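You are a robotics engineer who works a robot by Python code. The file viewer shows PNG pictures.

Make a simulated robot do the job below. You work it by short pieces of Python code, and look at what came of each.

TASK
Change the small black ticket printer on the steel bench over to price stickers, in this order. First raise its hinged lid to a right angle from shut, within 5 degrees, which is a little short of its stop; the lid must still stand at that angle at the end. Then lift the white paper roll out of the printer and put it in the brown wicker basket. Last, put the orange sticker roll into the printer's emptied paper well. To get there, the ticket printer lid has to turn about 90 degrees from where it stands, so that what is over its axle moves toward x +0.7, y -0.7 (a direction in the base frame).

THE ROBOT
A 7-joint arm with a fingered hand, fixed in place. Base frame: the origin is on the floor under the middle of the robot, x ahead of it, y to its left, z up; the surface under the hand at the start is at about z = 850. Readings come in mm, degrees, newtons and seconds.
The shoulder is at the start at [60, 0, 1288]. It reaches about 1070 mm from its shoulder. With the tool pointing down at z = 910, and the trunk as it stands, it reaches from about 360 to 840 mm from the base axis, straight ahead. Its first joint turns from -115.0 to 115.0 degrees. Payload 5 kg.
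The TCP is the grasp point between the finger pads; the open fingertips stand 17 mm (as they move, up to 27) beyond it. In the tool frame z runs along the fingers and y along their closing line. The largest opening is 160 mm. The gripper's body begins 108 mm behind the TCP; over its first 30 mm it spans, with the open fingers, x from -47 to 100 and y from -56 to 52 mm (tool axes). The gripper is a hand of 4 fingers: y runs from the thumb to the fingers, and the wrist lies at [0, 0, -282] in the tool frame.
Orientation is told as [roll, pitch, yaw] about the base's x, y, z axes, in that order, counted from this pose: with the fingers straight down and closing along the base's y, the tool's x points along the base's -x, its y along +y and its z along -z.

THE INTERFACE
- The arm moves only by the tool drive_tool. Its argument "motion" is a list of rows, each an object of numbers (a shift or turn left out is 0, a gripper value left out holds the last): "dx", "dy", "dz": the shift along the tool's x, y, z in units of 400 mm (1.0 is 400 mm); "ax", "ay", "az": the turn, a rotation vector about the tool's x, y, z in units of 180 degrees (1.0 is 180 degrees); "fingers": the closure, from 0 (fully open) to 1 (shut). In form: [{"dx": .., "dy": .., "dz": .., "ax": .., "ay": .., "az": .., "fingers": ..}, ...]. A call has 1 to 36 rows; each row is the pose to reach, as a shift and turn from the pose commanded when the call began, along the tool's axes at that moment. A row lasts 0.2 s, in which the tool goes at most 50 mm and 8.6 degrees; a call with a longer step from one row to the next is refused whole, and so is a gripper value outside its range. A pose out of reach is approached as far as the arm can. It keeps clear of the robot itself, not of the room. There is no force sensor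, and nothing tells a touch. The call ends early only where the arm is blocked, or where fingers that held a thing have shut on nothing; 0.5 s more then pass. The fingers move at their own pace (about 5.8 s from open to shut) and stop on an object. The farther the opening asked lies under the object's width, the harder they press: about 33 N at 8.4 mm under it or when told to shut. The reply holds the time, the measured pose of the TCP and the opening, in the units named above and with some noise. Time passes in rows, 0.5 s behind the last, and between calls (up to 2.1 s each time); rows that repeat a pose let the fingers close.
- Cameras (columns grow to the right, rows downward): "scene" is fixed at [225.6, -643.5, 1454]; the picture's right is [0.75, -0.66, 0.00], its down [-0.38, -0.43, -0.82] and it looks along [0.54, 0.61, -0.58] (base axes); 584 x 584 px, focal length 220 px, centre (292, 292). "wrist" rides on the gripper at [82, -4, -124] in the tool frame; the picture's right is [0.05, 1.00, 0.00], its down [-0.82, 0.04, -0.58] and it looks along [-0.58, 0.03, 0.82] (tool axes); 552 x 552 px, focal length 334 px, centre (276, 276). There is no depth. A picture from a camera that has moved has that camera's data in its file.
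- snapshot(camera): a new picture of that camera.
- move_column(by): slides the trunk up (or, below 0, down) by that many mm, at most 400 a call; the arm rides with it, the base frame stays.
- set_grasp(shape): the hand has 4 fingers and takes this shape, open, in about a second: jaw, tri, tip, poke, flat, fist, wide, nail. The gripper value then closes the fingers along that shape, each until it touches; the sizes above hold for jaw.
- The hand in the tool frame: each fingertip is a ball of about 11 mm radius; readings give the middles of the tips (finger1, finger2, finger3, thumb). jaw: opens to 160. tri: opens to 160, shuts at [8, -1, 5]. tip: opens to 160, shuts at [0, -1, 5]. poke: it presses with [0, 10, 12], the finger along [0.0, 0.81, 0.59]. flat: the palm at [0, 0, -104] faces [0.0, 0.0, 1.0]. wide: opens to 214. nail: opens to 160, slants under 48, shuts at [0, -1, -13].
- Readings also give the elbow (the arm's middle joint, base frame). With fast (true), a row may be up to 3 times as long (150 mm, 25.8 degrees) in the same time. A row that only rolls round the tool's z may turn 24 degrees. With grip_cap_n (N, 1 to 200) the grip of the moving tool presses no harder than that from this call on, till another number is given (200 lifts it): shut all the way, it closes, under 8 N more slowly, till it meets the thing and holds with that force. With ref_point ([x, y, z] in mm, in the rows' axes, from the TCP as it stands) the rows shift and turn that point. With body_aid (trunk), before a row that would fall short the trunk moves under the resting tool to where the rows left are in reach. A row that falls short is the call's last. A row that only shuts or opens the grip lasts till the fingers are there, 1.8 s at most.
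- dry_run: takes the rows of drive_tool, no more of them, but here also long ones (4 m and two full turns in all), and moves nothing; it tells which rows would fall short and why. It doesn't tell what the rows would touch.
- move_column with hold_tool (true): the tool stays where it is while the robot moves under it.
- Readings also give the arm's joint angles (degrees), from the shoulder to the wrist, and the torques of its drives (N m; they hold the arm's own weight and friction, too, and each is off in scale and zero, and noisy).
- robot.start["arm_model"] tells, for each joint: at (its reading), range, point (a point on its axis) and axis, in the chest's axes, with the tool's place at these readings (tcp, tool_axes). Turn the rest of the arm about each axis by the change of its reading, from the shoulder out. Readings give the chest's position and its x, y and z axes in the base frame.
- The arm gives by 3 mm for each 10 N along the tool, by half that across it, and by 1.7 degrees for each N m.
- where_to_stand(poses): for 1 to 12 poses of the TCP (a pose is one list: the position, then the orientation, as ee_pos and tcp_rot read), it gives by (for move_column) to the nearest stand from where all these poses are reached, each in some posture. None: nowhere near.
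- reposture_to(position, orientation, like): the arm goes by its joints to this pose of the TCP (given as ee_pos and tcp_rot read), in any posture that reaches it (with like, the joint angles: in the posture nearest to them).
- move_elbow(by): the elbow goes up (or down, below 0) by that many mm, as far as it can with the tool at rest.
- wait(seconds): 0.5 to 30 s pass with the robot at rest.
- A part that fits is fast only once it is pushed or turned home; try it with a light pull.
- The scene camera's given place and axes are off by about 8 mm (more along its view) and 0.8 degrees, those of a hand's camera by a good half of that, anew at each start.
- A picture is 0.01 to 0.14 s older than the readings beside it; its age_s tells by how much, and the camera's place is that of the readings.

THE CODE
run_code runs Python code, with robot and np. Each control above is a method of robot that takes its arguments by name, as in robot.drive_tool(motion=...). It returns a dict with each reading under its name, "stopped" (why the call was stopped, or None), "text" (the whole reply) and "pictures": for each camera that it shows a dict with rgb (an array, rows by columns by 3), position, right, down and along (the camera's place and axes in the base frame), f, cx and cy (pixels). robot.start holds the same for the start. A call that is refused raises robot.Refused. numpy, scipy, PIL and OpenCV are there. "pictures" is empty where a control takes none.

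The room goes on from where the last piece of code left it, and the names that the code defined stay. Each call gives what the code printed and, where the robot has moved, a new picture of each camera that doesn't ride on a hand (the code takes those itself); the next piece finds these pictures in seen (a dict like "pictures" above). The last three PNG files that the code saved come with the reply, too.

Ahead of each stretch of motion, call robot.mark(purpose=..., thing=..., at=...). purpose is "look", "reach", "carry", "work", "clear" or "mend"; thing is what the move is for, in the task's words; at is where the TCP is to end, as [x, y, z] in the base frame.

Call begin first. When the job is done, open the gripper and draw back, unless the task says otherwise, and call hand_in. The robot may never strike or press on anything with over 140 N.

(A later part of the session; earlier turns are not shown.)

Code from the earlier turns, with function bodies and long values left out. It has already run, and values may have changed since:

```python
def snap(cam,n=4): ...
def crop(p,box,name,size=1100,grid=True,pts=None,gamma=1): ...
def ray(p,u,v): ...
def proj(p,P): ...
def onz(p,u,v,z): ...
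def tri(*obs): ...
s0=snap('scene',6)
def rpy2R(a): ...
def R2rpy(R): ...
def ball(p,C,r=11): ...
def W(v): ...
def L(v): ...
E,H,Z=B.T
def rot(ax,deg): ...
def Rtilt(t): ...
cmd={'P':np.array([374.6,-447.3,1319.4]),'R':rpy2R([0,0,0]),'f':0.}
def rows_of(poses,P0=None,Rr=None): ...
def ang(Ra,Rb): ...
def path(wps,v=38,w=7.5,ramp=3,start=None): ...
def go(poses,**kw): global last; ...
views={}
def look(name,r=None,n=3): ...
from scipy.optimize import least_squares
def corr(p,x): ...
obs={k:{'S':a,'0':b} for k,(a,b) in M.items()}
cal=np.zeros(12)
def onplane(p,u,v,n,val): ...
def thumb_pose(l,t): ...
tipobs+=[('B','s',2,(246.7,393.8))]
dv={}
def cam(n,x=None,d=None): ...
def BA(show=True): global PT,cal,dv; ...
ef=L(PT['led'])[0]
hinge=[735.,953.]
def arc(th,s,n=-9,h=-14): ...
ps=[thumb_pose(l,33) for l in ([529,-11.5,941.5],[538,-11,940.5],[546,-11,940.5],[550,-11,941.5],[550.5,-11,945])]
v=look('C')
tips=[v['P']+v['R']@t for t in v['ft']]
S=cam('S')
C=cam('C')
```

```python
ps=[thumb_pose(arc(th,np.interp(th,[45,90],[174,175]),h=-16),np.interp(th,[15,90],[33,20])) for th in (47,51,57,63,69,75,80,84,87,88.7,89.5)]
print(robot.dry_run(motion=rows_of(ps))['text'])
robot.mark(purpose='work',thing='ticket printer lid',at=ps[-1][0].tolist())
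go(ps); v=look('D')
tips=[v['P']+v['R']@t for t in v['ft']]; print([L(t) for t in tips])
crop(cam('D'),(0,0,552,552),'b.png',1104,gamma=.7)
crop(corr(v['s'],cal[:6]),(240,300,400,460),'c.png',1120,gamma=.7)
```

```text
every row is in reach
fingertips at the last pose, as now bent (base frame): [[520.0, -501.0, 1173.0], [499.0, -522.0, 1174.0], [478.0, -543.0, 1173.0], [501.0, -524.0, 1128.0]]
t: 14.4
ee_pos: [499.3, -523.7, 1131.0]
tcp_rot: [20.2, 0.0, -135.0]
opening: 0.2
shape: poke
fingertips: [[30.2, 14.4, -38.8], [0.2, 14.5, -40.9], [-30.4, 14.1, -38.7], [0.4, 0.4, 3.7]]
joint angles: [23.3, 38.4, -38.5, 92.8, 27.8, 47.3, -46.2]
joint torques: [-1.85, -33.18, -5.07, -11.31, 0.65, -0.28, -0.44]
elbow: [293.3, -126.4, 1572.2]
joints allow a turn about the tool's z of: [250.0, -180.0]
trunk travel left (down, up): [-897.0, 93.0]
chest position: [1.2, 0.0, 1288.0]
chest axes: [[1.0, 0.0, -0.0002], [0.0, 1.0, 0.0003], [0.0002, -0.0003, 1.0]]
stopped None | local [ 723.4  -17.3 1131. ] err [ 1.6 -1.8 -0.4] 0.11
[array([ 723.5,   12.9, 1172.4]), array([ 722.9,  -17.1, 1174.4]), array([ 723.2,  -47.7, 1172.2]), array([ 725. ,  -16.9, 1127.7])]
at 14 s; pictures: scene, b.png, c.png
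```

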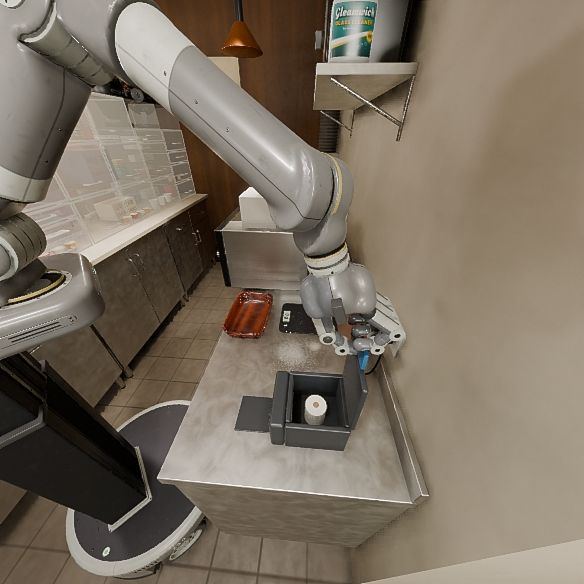

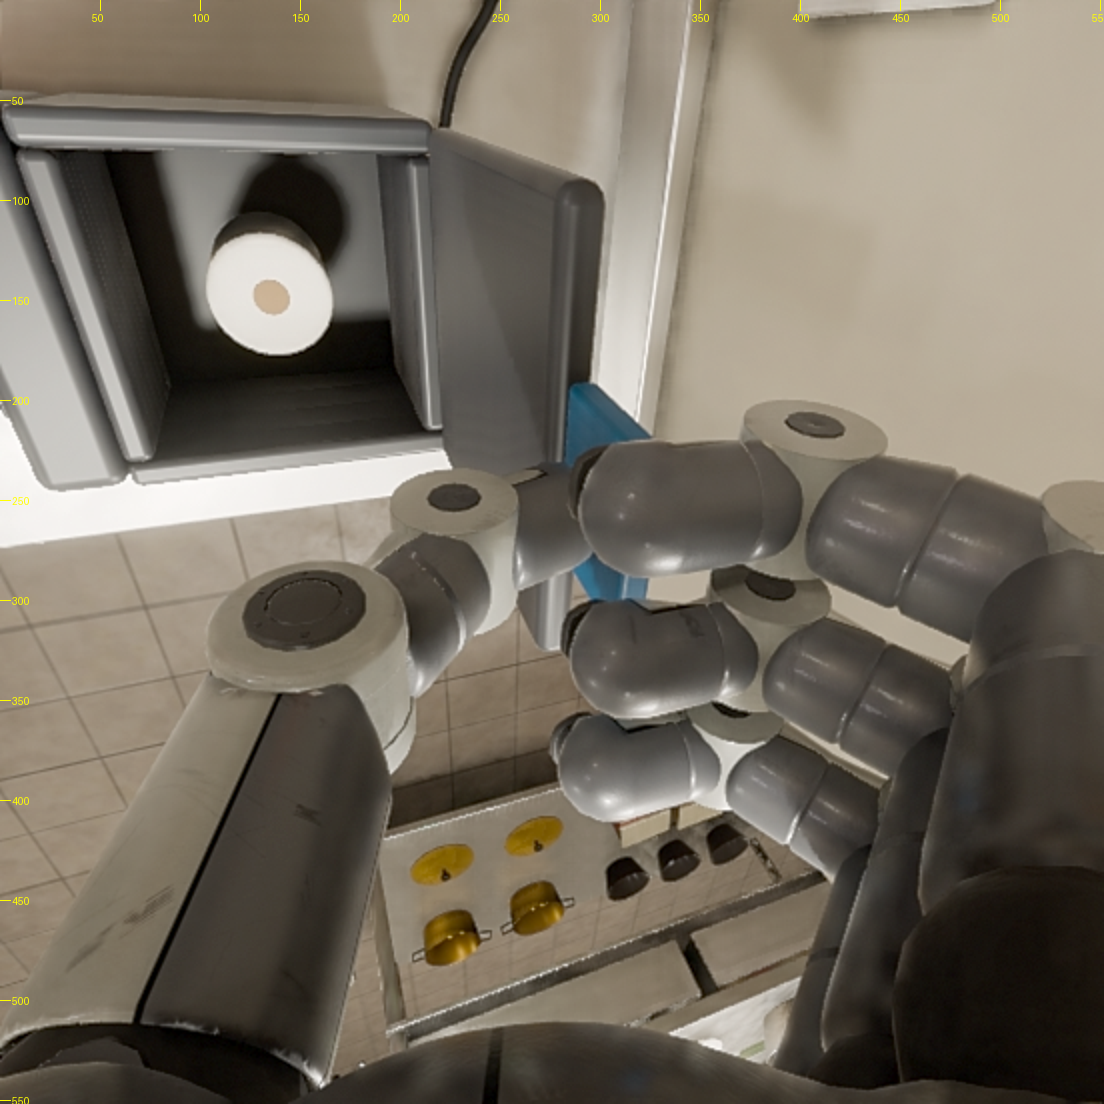

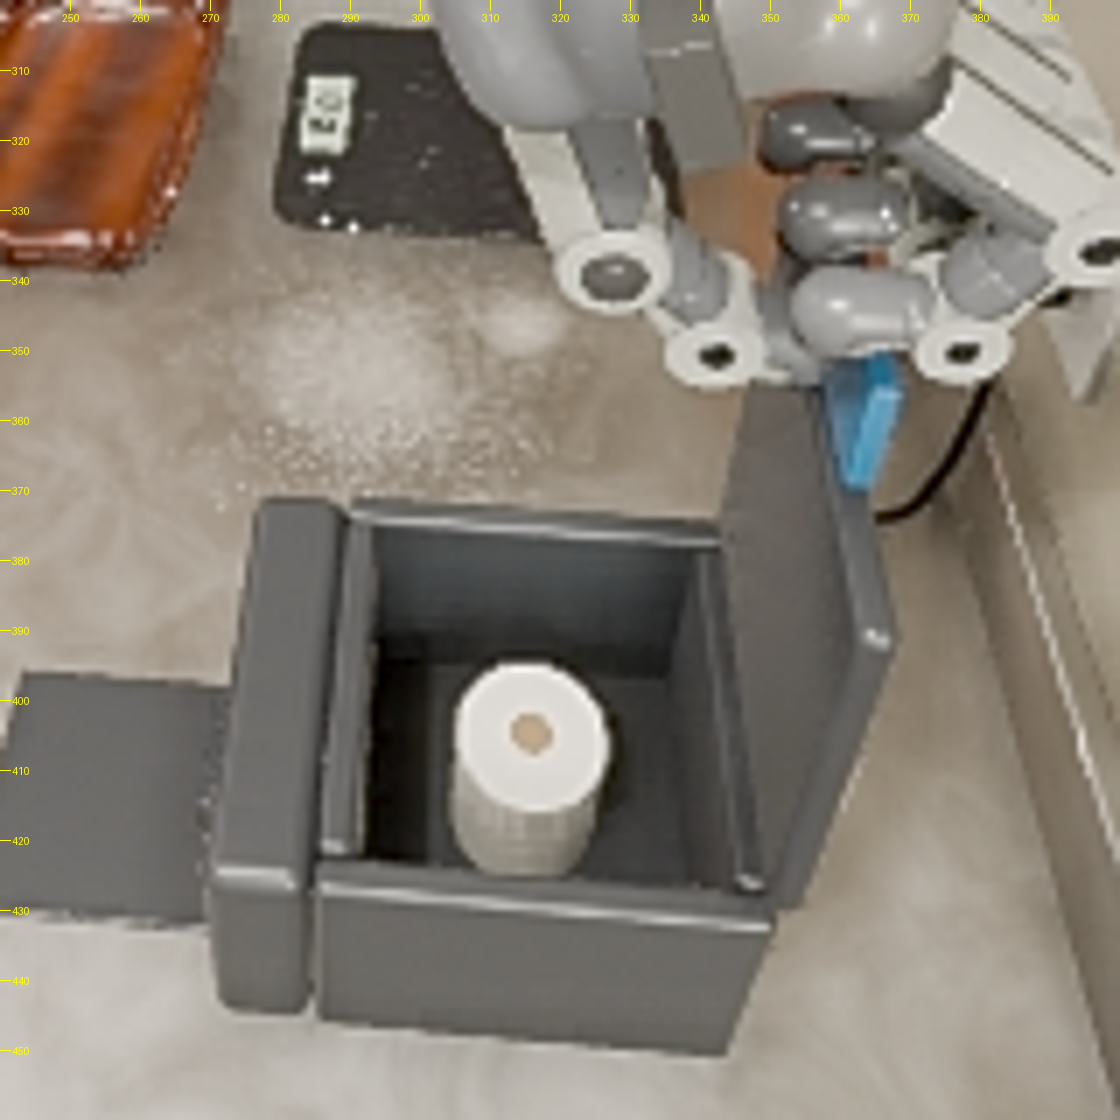

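```python
obs['white top']={'S':(315.9,404.7),'C':(260,161.2),'D':(135.7,148.5)}
obs['tray nf']['C']=(10,216)
obs['open tab ff']={'D':(323,219.5),'S':(364,340)}; del obs['open tab ff']
tipobs[3]=('1','s',0,(242,244)); tipobs+=[('D','s',0,(354,319)),('D','s',1,(356.7,331)),('D','s',2,(359.3,344.7))]
BA()
S=cam('S');D=cam('D')
def lidang(p,a,b):
    n=np.cross(ray(p,*a)[1],ray(p,*b)[1]); d=L(np.cross(n,H)); d*=np.sign(d[2]); return np.degrees(np.arctan2(d[2],-d[0]))
print('angle scene',lidang(S,(354.2,429.3),(367.5,393)),'far edge',lidang(S,(343,374),(346.8,356)),'wrist',lidang(D,(224,64.5),(295,89)))
for k,a in {'nf':(367.3,392),'nb':(354.2,429.3),'nf under':(362.5,391.5)}.items(): print(k,onplane(S,*a,H,-85))
for k,a in {'ff':(302,95),'ff under':(279,95)}.items(): print(k,onplane(D,*a,Z,1098))
zt=L(PT['white top'])[2]
for k,a in {'wl':(103,145),'wr':(166.5,150),'wt':(132,116),'wb':(140,177.5)}.items(): print(k,onplane(D,*a,Z,zt))
for k,a in {'ff':(30,76),'fb':(206,77),'nb':(212,213),'nf':(76,229),'out fb':(215,60),'out nf':(67,241)}.items(): print(k,onplane(D,*a,Z,948))
for k,a in {'floor nf':(86,191),'floor nb':(195,184)}.items(): print(k,onplane(D,*a,H,-73))
print('floor',onplane(S,335,397,H,38),onplane(S,294,394,H,38))
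print('orange',[onplane(cam('0'),*a,Z,L(PT['orange top'])[2]) for a in ((306.2,361),(328.3,362),(317,369))],[onplane(cam('A'),*a,Z,850) for a in ((504,150),(528,126),(513,132))],onplane(S,356,324.8,Z,850),onplane(cam('0'),313,316,Z,850))
print('basket',[onplane(S,*a,Z,900) for a in ((223,331),(260,336),(273,294),(243,291))],[onplane(cam('0'),*a,Z,900) for a in ((424,193),(507,142))])
print('wall',onplane(cam('A'),470,176,Z,850),onplane(cam('A'),501,194.5,Z,897),onplane(cam('A'),505,199,Z,899))
crop(S|{'rgb':views['B']['s']['rgb']},(210,260,390,360),'a.png',1260,gamma=.8)
```

```text
[8.25, 0.53, -3.16, -0.73, 0.44, -0.39, 0.79, 1.05, -0.03, 0.17, -0.14, 0.09] 22.896506819752965 {'0': [-0.14, 0.02, -0.08, -0.04, -0.08, 0.06], 'A': [-0.01, -0.19, 0.05, 0.12, 0.03, -0.05], 'B': [0.44, -0.05, 0.03, 0.02, 0.09, 0.03], 'C': [-0.16, 0.36, 0.0, -0.12, -0.06, -0.05], 'D': [0.08, -0.12, -0.01, 0.04, 0.02, 0.02]}
lid nf [592.4 -85.2 962.4] [[-0.1, -0.1], [-0.6, -0.8], [0.6, -0.1]]
lid nb [735.7 -84.5 958.2] [[-0.2, 0.1], [-0.1, 0.3]]
lid fb [737.9  48.9 955.3] [[-0.2, 0.1], [-0.1, 0.4]]
lid ff [592.2  47.8 958.3] [[0.3, -0.1], [-0.2, 0.5], [-1.2, -2.2], [0.2, 0.1]]
tab nf [549.5 -44.4 962.2] [[-0.0, 0.1], [0.2, -0.2], [0.2, 0.1]]
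tab ff [550.    5.1 963. ] [[0.2, -0.2], [0.3, 0.5], [-0.7, -0.0]]
tab fb [589.7   5.8 961.1] [[0.2, -0.3], [-0.1, -0.2], [-0.2, -0.1]]
tab nb [588.8 -44.7 964. ] [[-0.2, 0.2], [-0.1, 0.0], [0.3, 0.0]]
tray nf [470.  -63.4 853. ] [[-0.0, 0.4], [0.3, -0.1], [0.4, -0.3], [0.3, -0.1], [-0.2, 0.4]]
tray ff [469.8  24.5 851.9] [[-0.2, 0.0], [-0.1, -0.0], [0.1, -0.1]]
orange top [843.2 369.1 961.3] [[-0.1, 0.1], [-0.0, 0.1]]
splash [ 879.6 -170.2  899.4] [[-0.1, 0.1], [-0.1, -0.4], [1.5, 0.0]]
splash2 [ 870.9 -169.9  896.4] [[0.1, -0.1], [0.1, -0.4]]
flour [673.6 215.8 858.1] [[-0.4, -0.6], [-1.1, 0.7], [-0.6, -0.4]]
logo [741.1 355.7 864.8] [[-0.1, -0.2], [0.1, 0.3], [-0.3, -0.0]]
led [562.9  20.4 924.6] [[0.2, 0.2], [-0.0, 0.2], [-0.1, 0.0]]
paper2 [563.9  15.2 891.2] [[-0.0, -0.0], [0.0, -0.0]]
white top [669.6 -19.5 915.3] [[-0.0, -0.1], [-0.2, 0.3], [0.2, -0.3]]
[ 1.   1.1  0.   1.2 -1.   0.6 -0.8 -5.9  0.2  0.1 -0.1 -0.6  0.5 -0.3
 -0.2  0.5 -0.1 -0.3 -0.3  0.1  0.2  0.3 -0.   0.9 -0.4  0.3 -0.4 -0.5
  0.2 -0.7  0.3  0.7  0.2 -0.5  0.9  0.2]
angle scene 89.24773206444617 far edge 88.80084614021267 wrist 88.90611077387052
nf [ 742.8  -85.  1096.2]
nb [745.6 -85.  952.1]
nf under [ 734.6  -85.  1096.8]
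ff [ 744.   46. 1098.]
ff under [ 733.3   45.9 1098. ]
wl [643.8 -15.8 915.3]
wr [695.5 -22.1 915.3]
wt [671.3   6.8 915.3]
wb [668.5 -45.9 915.3]
ff [612.9  37.5 948. ]
fb [730.   39.3 948. ]
nb [727.8 -73.8 948. ]
nf [610.5 -75.7 948. ]
out fb [737.7  50.6 948. ]
out nf [600.9 -86.  948. ]
floor nf [612.5 -73.  865. ]
floor nb [724.4 -73.  868.3]
floor [729.5  38.  852.7] [613.5  38.  854.2]
orange [array([858.1, 350.6, 961.3]), array([824.8, 385.2, 961.3]), array([857.2, 386.9, 961.3])] [array([840.5, 342.3, 850. ]), array([817.4, 377.8, 850. ]), array([813.4, 352.8, 850. ])] [840.  337.9 850. ] [821.6 344.2 850. ]
basket [array([357.4, 221. , 900. ]), array([488.6, 207.4, 900. ]), array([500.6, 447.5, 900. ]), array([368.5, 459.3, 900. ])] [array([483.1, 214.1, 900. ]), array([348. , 225.5, 900. ])]
wall [858.  285.4 850. ] [879.4 306.4 897. ] [893.  313.6 899. ]
at 14 s; pictures: a.png
```

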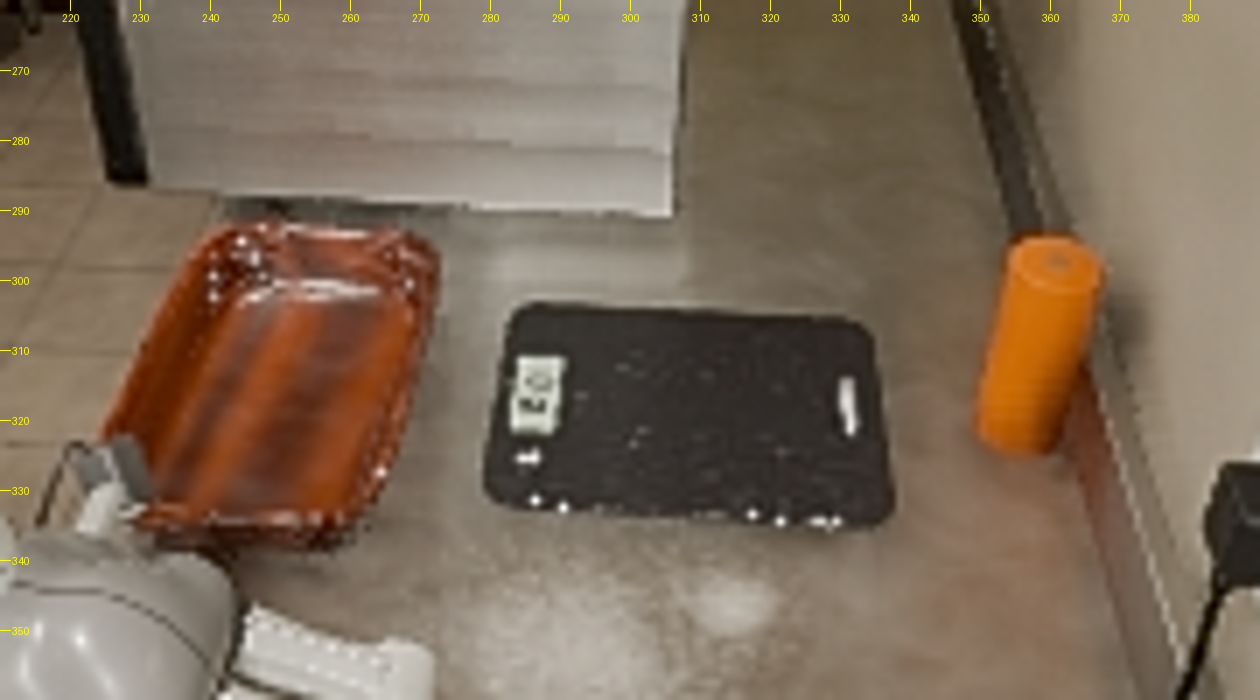

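```python
def toolplane(n,cn,uv,x):
    v=views[n]; p=cam('S') if cn=='s' else cam(n); o,d=ray(p,*uv)
    o=v['R'].T@(o-v['P']); d=v['R'].T@d; return o+d*(x-o[0])/d[0]
for hw in (11,13,15):
    print('hw',hw)
    print(' thumb DIP',toolplane('D','w',(227,248),hw),toolplane('D','s',(342.3,350.6),-hw),toolplane('C','s',(277.7,366.7),-hw),toolplane('A','s',(239.6,355),-hw))
    print(' thumb PIP',toolplane('D','w',(152,301.5),hw),toolplane('D','s',(328,339.5),-hw),toolplane('C','s',(260.3,358.7),-hw),toolplane('A','s',(222.5,354),-hw))
    print(' f DIP',toolplane('D','w',(407,212.5),30+hw),toolplane('D','s',(377.5,350.2),-30-hw),toolplane('C','s',(297.7,366.4),-30-hw),toolplane('A','s',(264.5,326),-30-hw),toolplane('D','w',(385,292),hw))
    print(' f PIP',toolplane('D','s',(397.5,336),-30-hw),toolplane('C','s',(308,353.3),-30-hw),toolplane('A','s',(269,302.7),-30-hw))
    print(' open thumb DIP',toolplane('0','w',(42.5,252.5),hw),toolplane('0','s',(311.5,282.8),hw),'PIP',toolplane('0','w',(23,319),hw),toolplane('0','s',(298.5,240.3),hw))
    print(' open f1 DIP',toolplane('0','w',(534,203.5),30+hw),toolplane('0','s',(207.5,237.5),30+hw),'PIP',toolplane('0','s',(205,210.5),30+hw))
crop(views['D']['s'],(290,150,420,370),'a.png',1320,gamma=.8)
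```

```text
hw 11
 thumb DIP [ 11.  -21.   -5.9] [-11.  -19.7  -8.3] [-11.  -19.9  -8.3] [-11.  -18.4  -8.4]
 thumb PIP [ 11.  -40.9 -41.6] [-11.  -37.5 -44.2] [-11.  -39.2 -44.4] [-11.  -36.1 -44.9]
 f DIP [ 41.   37.6 -30.9] [-41.   38.4 -31.5] [-41.   38.4 -31.2] [-41.   38.5 -31.7] [ 11.   37.8 -31.7]
 f PIP [-41.   70.6 -56.5] [-41.   70.7 -57. ] [-41.   71.7 -56.8]
 open thumb DIP [ 11.  -88.9 -15.2] [ 11.  -82.5 -17.5] PIP [ 11.  -74.  -51.7] [ 11.  -62.3 -55.1]
 open f1 DIP [ 41.   84.8 -20. ] [ 41.   86.7 -19.6] PIP [ 41.   74.6 -58.1]
hw 13
 thumb DIP [ 13.  -20.5  -9.2] [-13.  -19.5 -10.8] [-13.  -18.3 -10.7] [-13.  -18.9 -10.7]
 thumb PIP [ 13.  -39.9 -44. ] [-13.  -37.1 -46.4] [-13.  -37.4 -46.6] [-13.  -36.5 -46.9]
 f DIP [ 43.   35.5 -35.6] [-43.   38.2 -34. ] [-43.   39.7 -33.7] [-43.   37.5 -34.1] [ 13.   36.6 -34.4]
 f PIP [-43.   70.2 -58.9] [-43.   71.7 -59.3] [-43.   70.3 -59. ]
 open thumb DIP [ 13.  -86.5 -18.3] [ 13.  -84.3 -19.3] PIP [ 13.  -72.  -53.8] [ 13.  -64.4 -56.3]
 open f1 DIP [ 43.   80.5 -25.2] [ 43.   81.2 -21.8] PIP [ 43.   69.3 -59.6]
hw 15
 thumb DIP [ 15.  -20.1 -12.6] [-15.  -19.2 -13.2] [-15.  -16.7 -13.1] [-15.  -19.4 -13.1]
 thumb PIP [ 15.  -38.8 -46.4] [-15.  -36.7 -48.6] [-15.  -35.6 -48.7] [-15.  -36.8 -49. ]
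 f DIP [ 45.   33.5 -40.2] [-45.   38.  -36.6] [-45.   41.1 -36.2] [-45.   36.4 -36.6] [ 15.   35.4 -37. ]
 f PIP [-45.   69.8 -61.3] [-45.   72.8 -61.6] [-45.   69.  -61.2]
 open thumb DIP [ 15.  -84.  -21.4] [ 15.  -86.1 -21.1] PIP [ 15.  -69.9 -55.8] [ 15.  -66.5 -57.5]
 open f1 DIP [ 45.   76.1 -30.4] [ 45.   75.6 -24.1] PIP [ 45.   63.9 -61.1]
at 14 s; pictures: a.png
```

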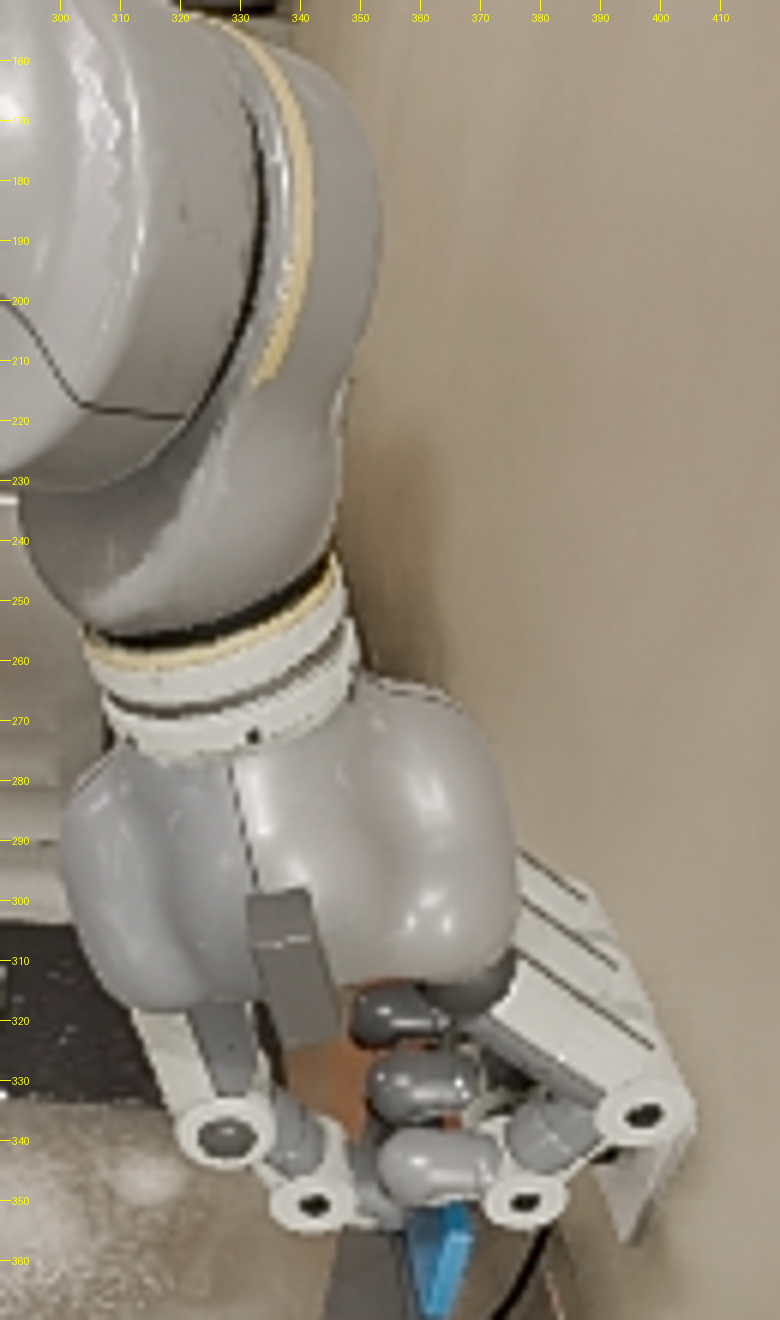

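```python
crop(cam('D'),(0,30,240,260),'a.png',1200,gamma=.6)
crop(cam('C'),(150,40,390,280),'b.png',1200,gamma=.5)
crop(views['D']['s'],(265,355,375,455),'c.png',1210,gamma=.5)
```

```text
at 14 s; pictures: a.png, b.png, c.png
```

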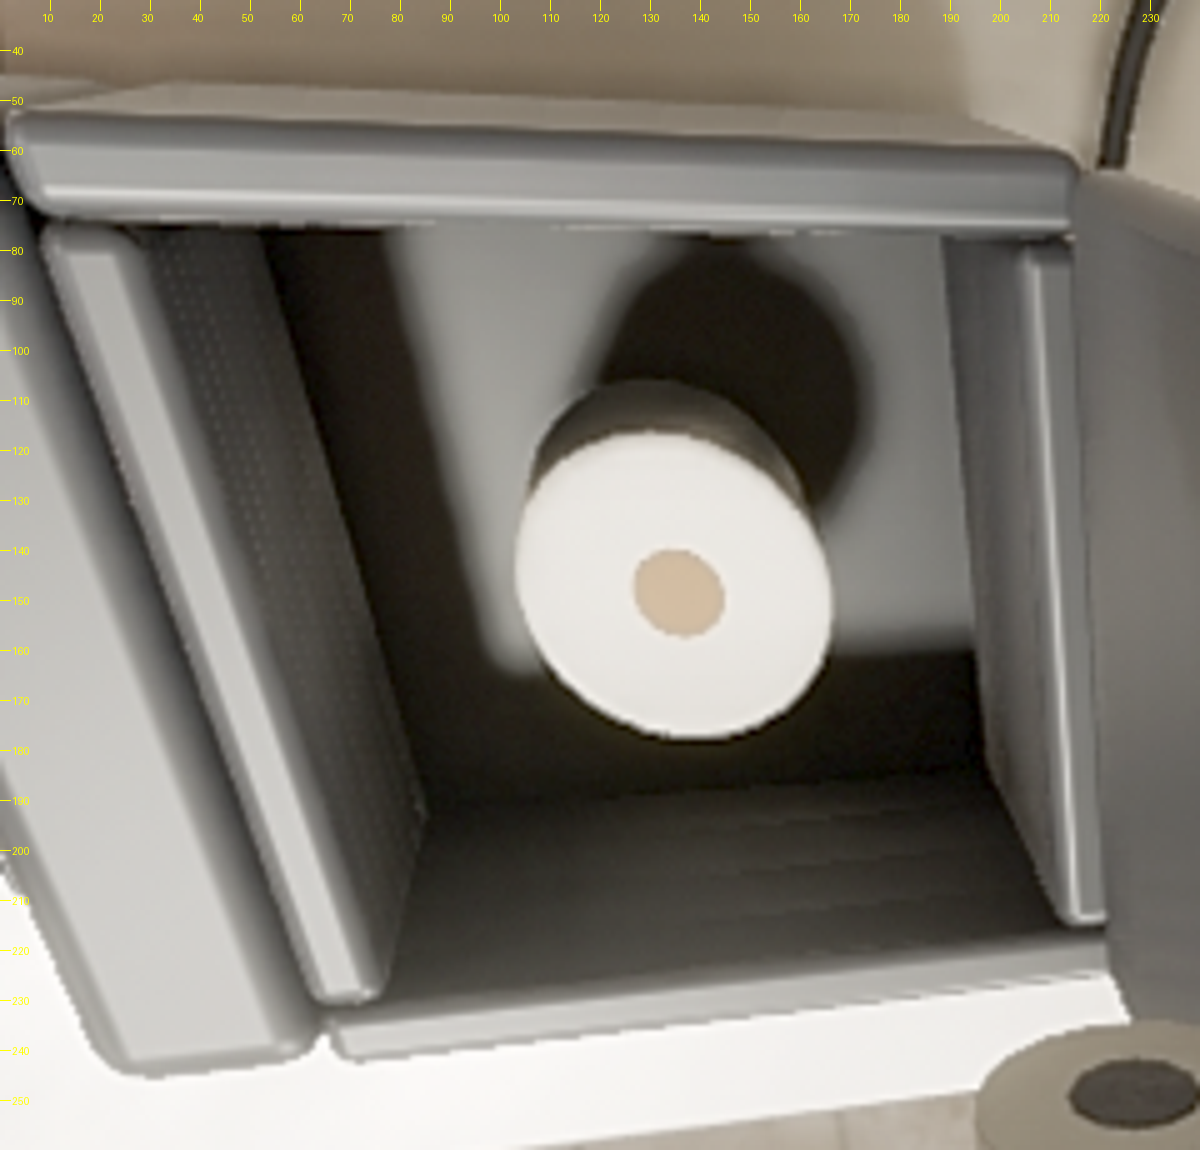

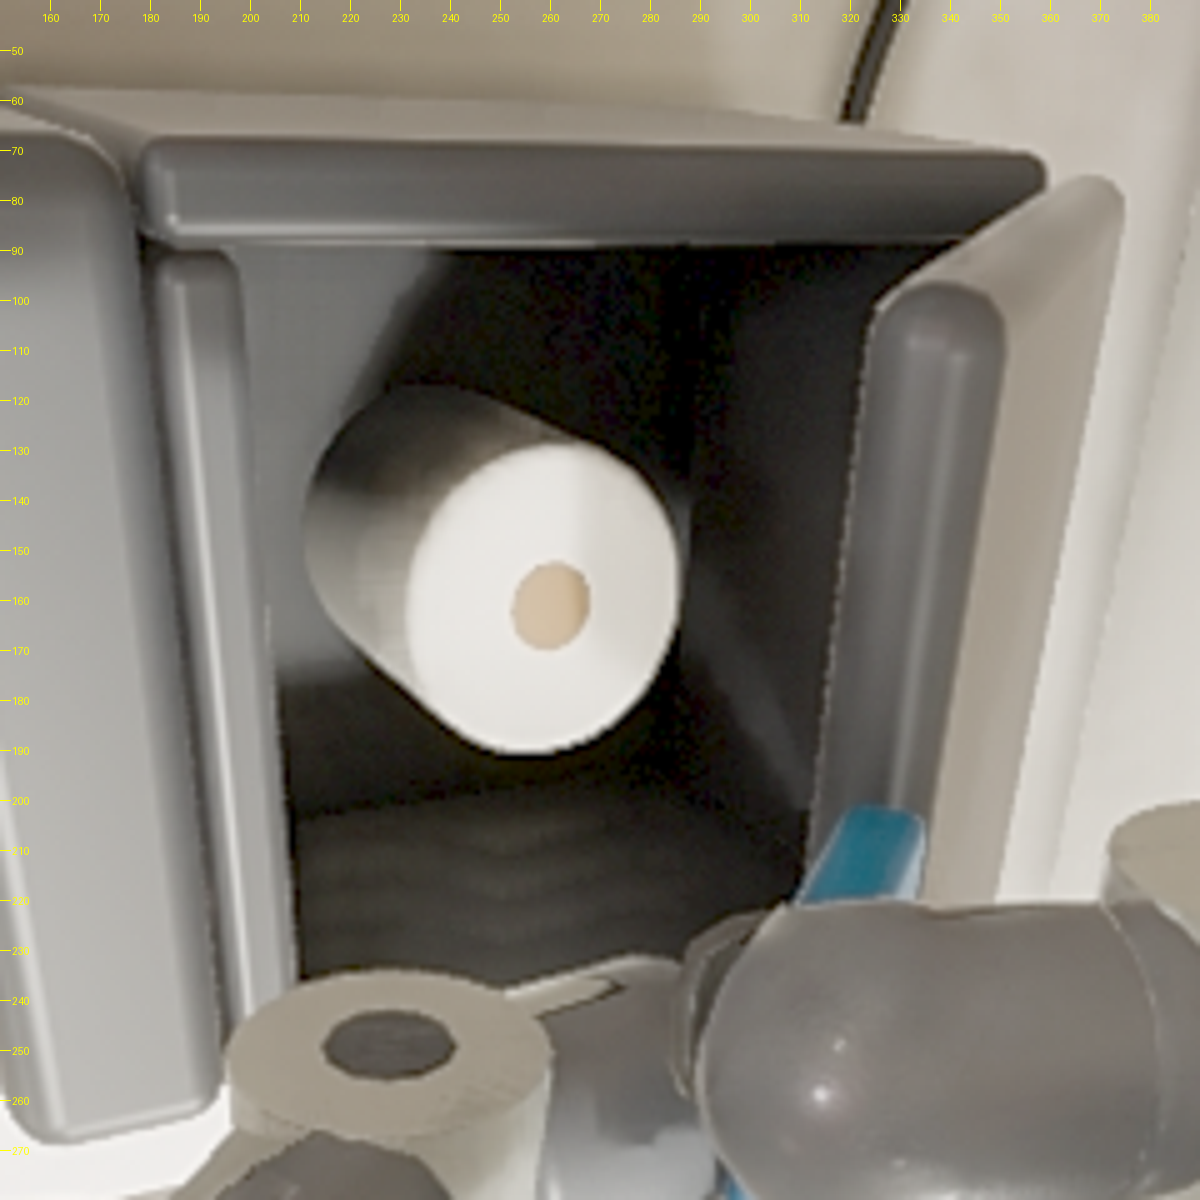

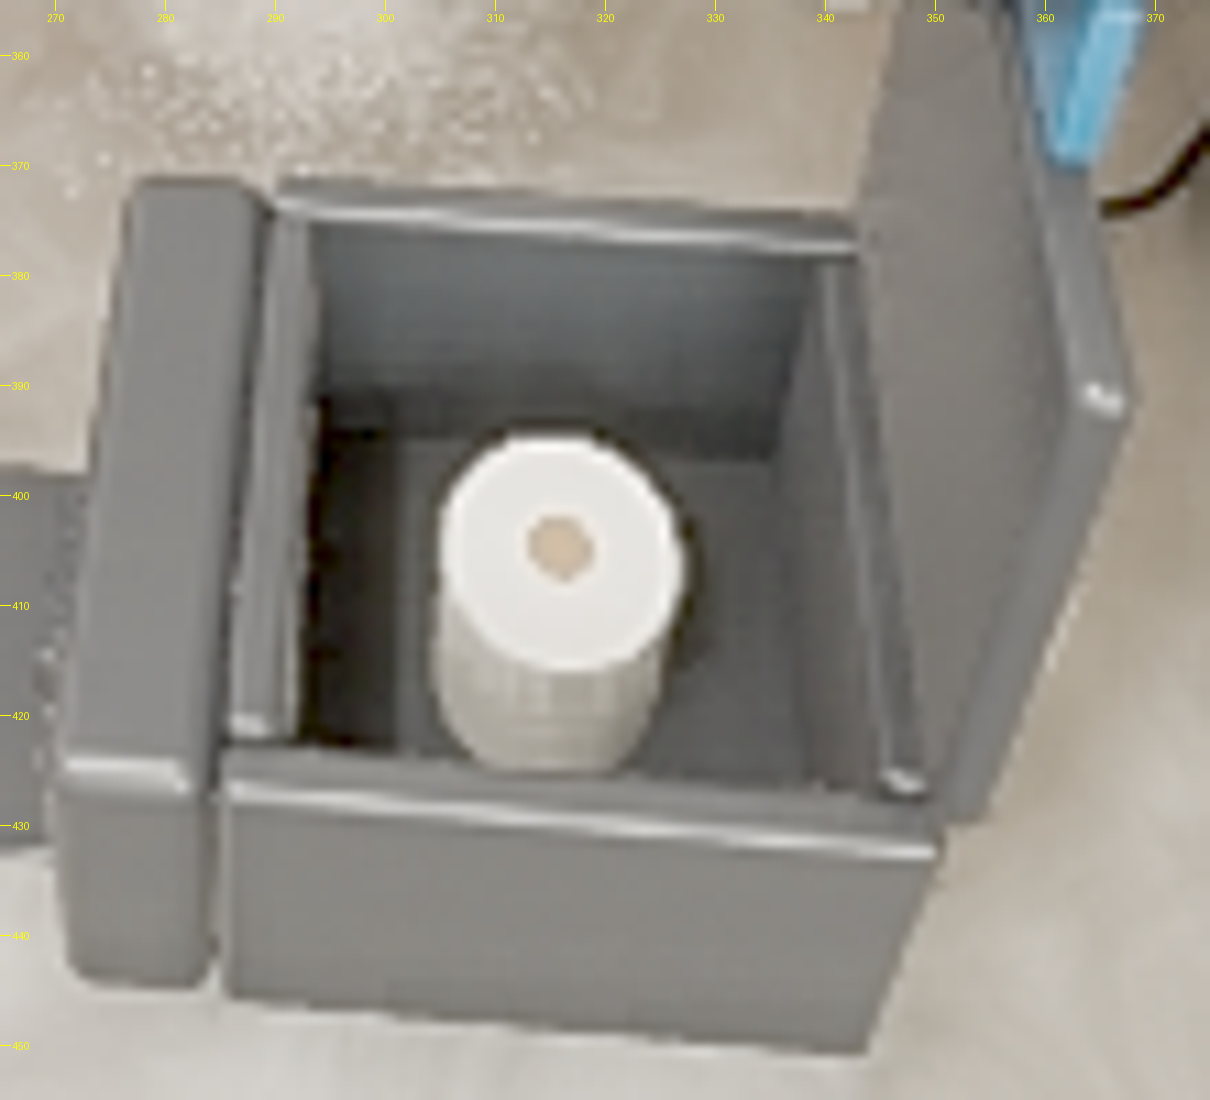

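```python
S=cam('S');D=cam('D');C=cam('C')
for o in [((D,17,77),(C,189,92),(S,291,375)),((D,70,229),(S,288.5,420.5)),((D,217,213),(S,347,425.5)),((D,197.5,182.5),(C,280,197))]:
    X,e=tri(*o); print(L(X),e)
for z in (852,858,864): print(z,onplane(C,211,148,Z,z),onplane(D,85,191.5,Z,z),onplane(D,197.5,182.5,Z,z),onplane(S,335,397,Z,z))
def Rg(phi,t=0,roll=0): 
    R=rot(H,-t)@rpy2R([0,0,-45+phi]); return R@rot([1,0,0],roll)
pE=path([(W([655,-18,1130]),Rg(-55,16)),(W([640,-19,1095]),Rg(-10,11)),(W([648,-19.5,1035]),Rg(22,7))],v=30,w=7.8)
print(len(pE),robot.dry_run(motion=rows_of(pE))['text'])
def sdbox(P,lo,hi):
    P=np.atleast_2d(P); q=np.maximum(np.array(lo)-P,P-np.array(hi)); return np.linalg.norm(np.maximum(q,0),axis=1)+np.minimum(q.max(1),0)
lidb=[([733,-86,950],[745,50,1100]),([736,-45,1095],[745,6,1142])]
sph=[([x,70,-58],15) for x in(-30,0,30)]+[([x,38,-33],14) for x in(-30,0,30)]+[([x,14,-39],12) for x in(-30,0,30)]+[([0,0,4],11),([0,-38,-47],15)]+[([x,y,z],15) for x in(-35,35) for y in (-42,42) for z in (-120,-160)]
for q in pE: print(round(min(sdbox(L(q[0]+q[1]@np.array(c_)),*b)[0]-r_ for c_,r_ in sph for b in lidb)),end=' ')
```

```text
[604.6  37.2 946.1] [array([-0.9, -1.1]), array([0.1, 1. ]), array([0.1, 0.1])]
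[606.3 -75.1 948. ] [array([0.1, 0. ]), array([-0.1, -0. ])]
[733.1 -75.6 945.3] [array([-0.1,  0. ]), array([0., 0.])]
[729.4 -81.5 849.5] [array([-0.2,  2.7]), array([ 0.2, -2.7])]
852 [647.  -21.8 852. ] [609.3 -78.1 852. ] [729.6 -77.3 852. ] [729.7  38.4 852. ]
858 [645.1 -20.2 858. ] [610.3 -76.  858. ] [728.8 -75.2 858. ] [728.6  35.  858. ]
864 [643.1 -18.6 864. ] [611.3 -73.8 864. ] [728. -73. 864.] [727.5  31.7 864. ]
17 every row is in reach
fingertips at the last pose, as now bent (base frame): [[419.0, -445.0, 1070.0], [447.0, -455.0, 1074.0], [474.0, -468.0, 1077.0], [444.0, -473.0, 1031.0]]
8 20 25 32 38 41 43 44 45 47 50 54 57 57 56 48 43
at 14 s; pictures: scene
```

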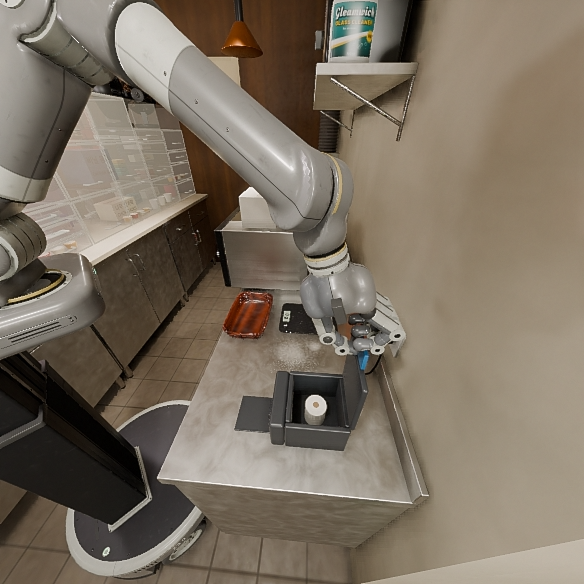

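```python
robot.mark(purpose='reach',thing='white paper roll',at=pE[-1][0].tolist())
go(pE)
last=robot.set_grasp(shape='tip'); print(last['text']); cmd['f']=0
v=look('E')
tips=[v['P']+v['R']@t for t in v['ft']]; print([L(t) for t in tips])
crop(cam('E'),(0,0,552,552),'b.png',1104,gamma=.7,pts=[PT['white top']]+sum([ball(cam('E'),t) for t in tips],[]))
crop(corr(v['s'],cal[:6]),(220,280,400,460),'c.png',1080,gamma=.7)
```

```text
t: 18.3
ee_pos: [444.2, -471.6, 1034.3]
tcp_rot: [-2.6, -6.3, -22.6]
opening: 0.2
shape: poke
fingertips: [[30.2, 14.4, -38.8], [0.2, 14.5, -40.9], [-30.4, 14.1, -38.7], [0.6, 1.1, 4.2]]
joint angles: [42.9, 38.9, -11.1, 97.1, 0.8, 44.5, -139.2]
joint torques: [-1.99, -34.32, -2.34, -10.35, 0.39, 0.04, -0.41]
elbow: [254.8, -191.0, 1565.0]
joints allow a turn about the tool's z of: [360.0, -70.0]
trunk travel left (down, up): [-897.0, 93.0]
chest position: [1.2, -0.1, 1287.9]
chest axes: [[1.0, 0.0, -0.0002], [0.0, 1.0, 0.0004], [0.0002, -0.0004, 1.0]]
stopped None | local [ 647.6  -19.4 1034.3] err [-0.4  0.1 -0.7] 0.32
t: 19.2
ee_pos: [444.1, -471.5, 1034.4]
tcp_rot: [-2.7, -6.4, -22.8]
opening: 158.5
shape: tip
fingertips: [[29.7, 122.3, -12.0], [0.5, 88.5, 6.7], [-30.6, 121.9, -11.8], [-0.6, -88.5, 5.8]]
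joint angles: [42.9, 38.9, -11.1, 97.1, 0.9, 44.5, -139.1]
joint torques: [-1.59, -34.99, -2.44, -10.83, 0.34, 0.16, -0.44]
elbow: [254.8, -191.0, 1565.0]
trunk travel left (down, up): [-897.0, 93.0]
chest position: [1.0, 0.2, 1287.9]
chest axes: [[1.0, 0.0, 0.0], [0.0, 1.0, 0.0001], [0.0, -0.0001, 1.0]]
[array([ 573.1,   82.8, 1037.3]), array([ 614.8,   62.5, 1023.6]), array([ 628.7,  105.1, 1043.8]), array([ 681.7, -101.2, 1032.9])]
at 19 s; pictures: scene, b.png, c.png
```

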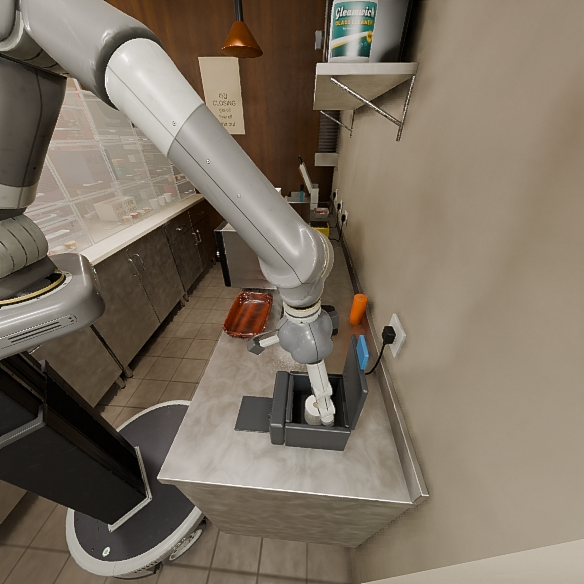

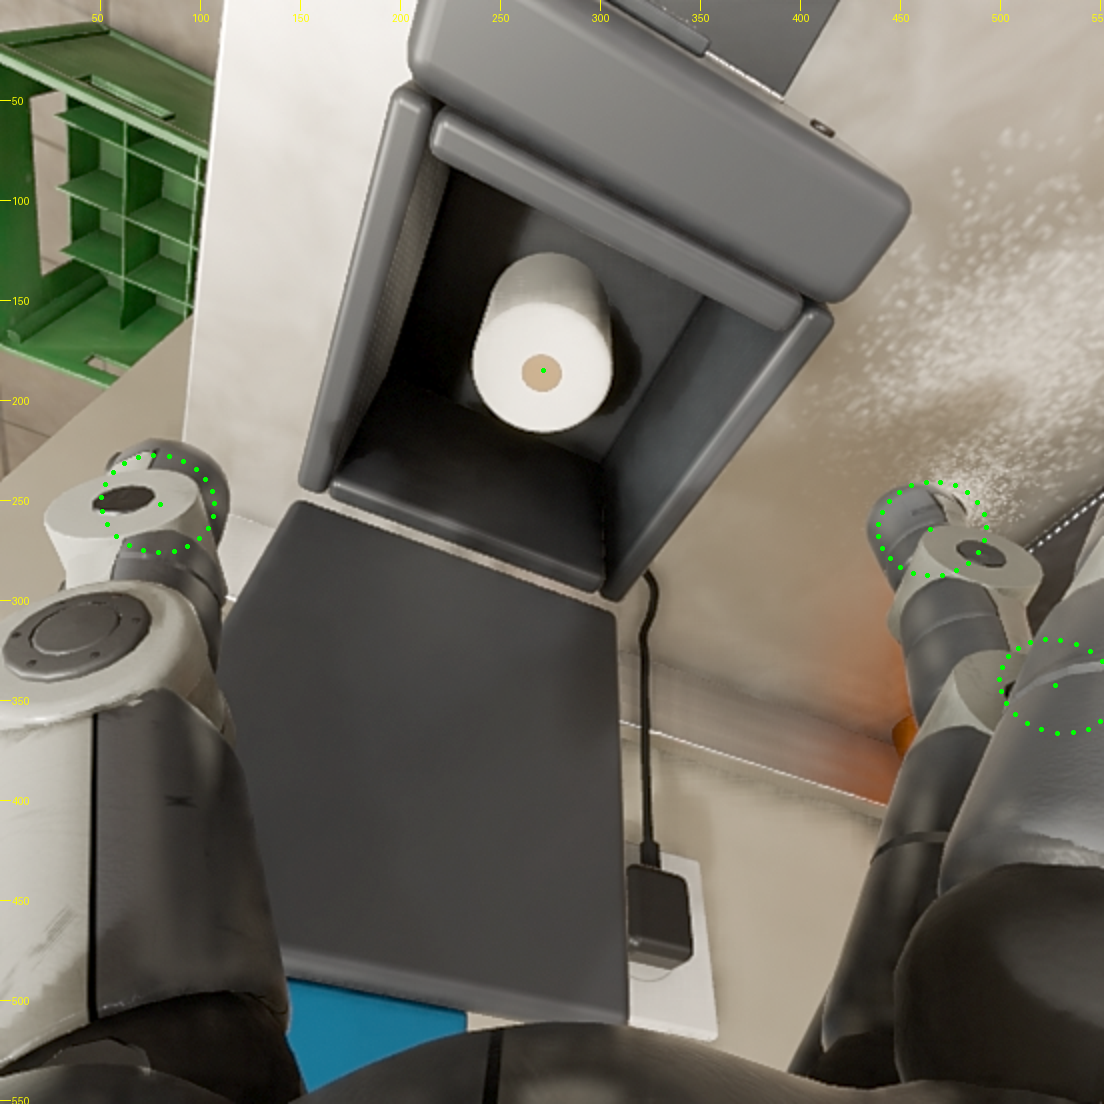

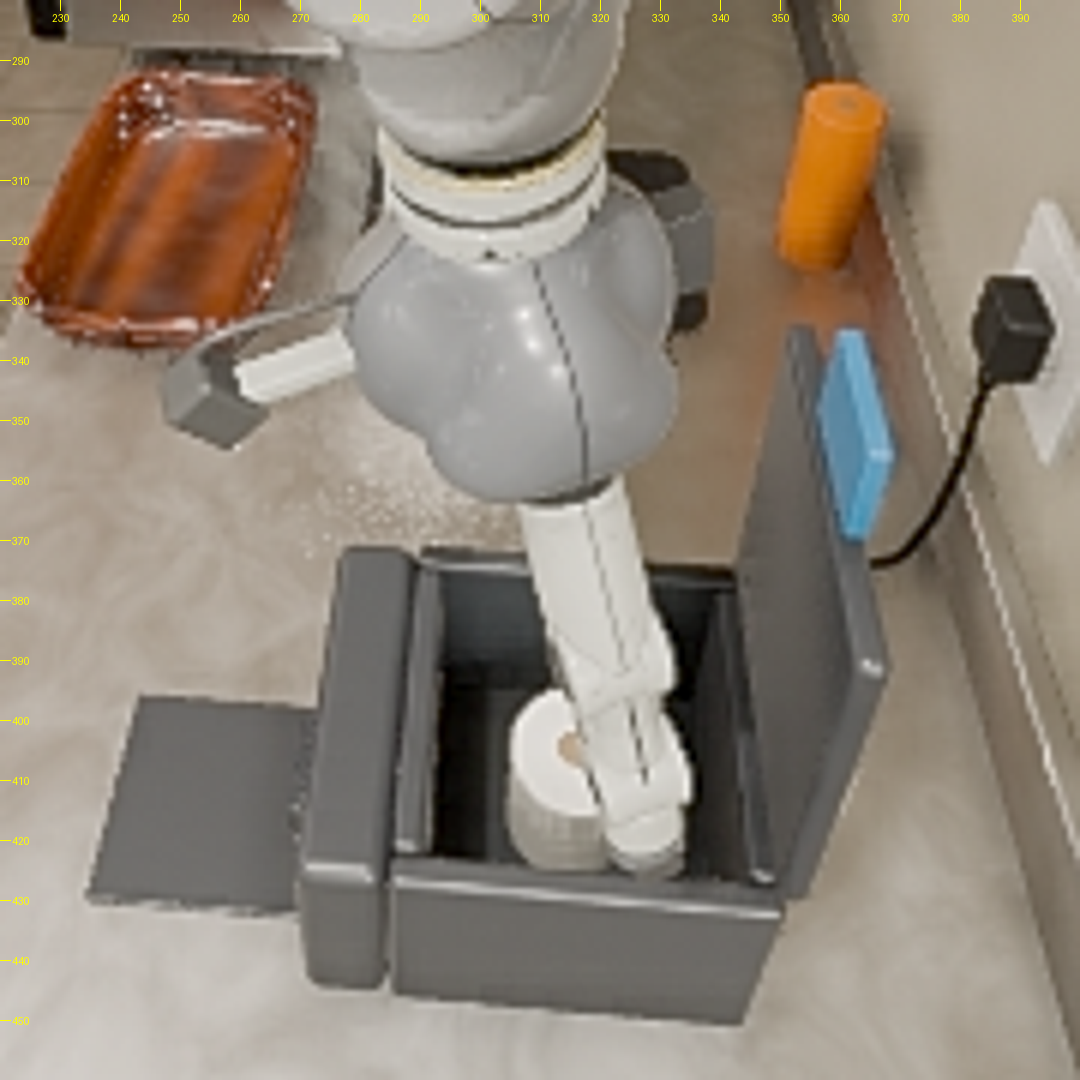

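```python
P1=W([658,-19.5,982]); P0=cmd['P'].copy(); n=18
ps=[(P0+(P1-P0)*(3*s*s-2*s**3),cmd['R'],0.605*s) for s in np.arange(1,n+1)/n]
robot.mark(purpose='reach',thing='white paper roll',at=W([668,-19.5,917]).tolist())
go(ps); v=look('F')
tips=[v['P']+v['R']@t for t in v['ft']]; print([L(t) for t in tips])
crop(cam('F'),(0,0,552,552),'b.png',1104,gamma=.7,pts=[PT['white top']]+sum([ball(cam('F'),t) for t in tips],[]))
crop(corr(v['s'],cal[:6]),(220,280,400,460),'c.png',1080,gamma=.7)
```

```text
t: 24.0
ee_pos: [450.7, -479.4, 983.3]
tcp_rot: [-2.7, -6.4, -22.8]
opening: 62.2
shape: tip
fingertips: [[29.8, 123.7, -14.1], [0.2, 41.8, 5.7], [-30.1, 122.7, -13.9], [-0.1, -43.5, 4.2]]
joint angles: [43.3, 45.1, -10.6, 94.7, 4.0, 40.1, -139.2]
joint torques: [-2.08, -36.16, -2.54, -9.85, 0.38, 0.12, -0.41]
elbow: [271.9, -209.9, 1535.1]
joints allow a turn about the tool's z of: [360.0, -70.0]
trunk travel left (down, up): [-897.0, 93.0]
chest position: [1.1, 0.1, 1288.0]
chest axes: [[1.0, 0.0, -0.0001], [0.0, 1.0, 0.0001], [0.0001, -0.0001, 1.0]]
stopped None | local [657.7 -20.3 983.3] err [-0.3 -0.8  1.3] 0.12
[array([582.5,  83.2, 988.2]), array([642.6,  18.4, 975.7]), array([638. , 104.8, 994.7]), array([674.5, -60.6, 981.2])]
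at 24 s; pictures: scene, b.png, c.png
```

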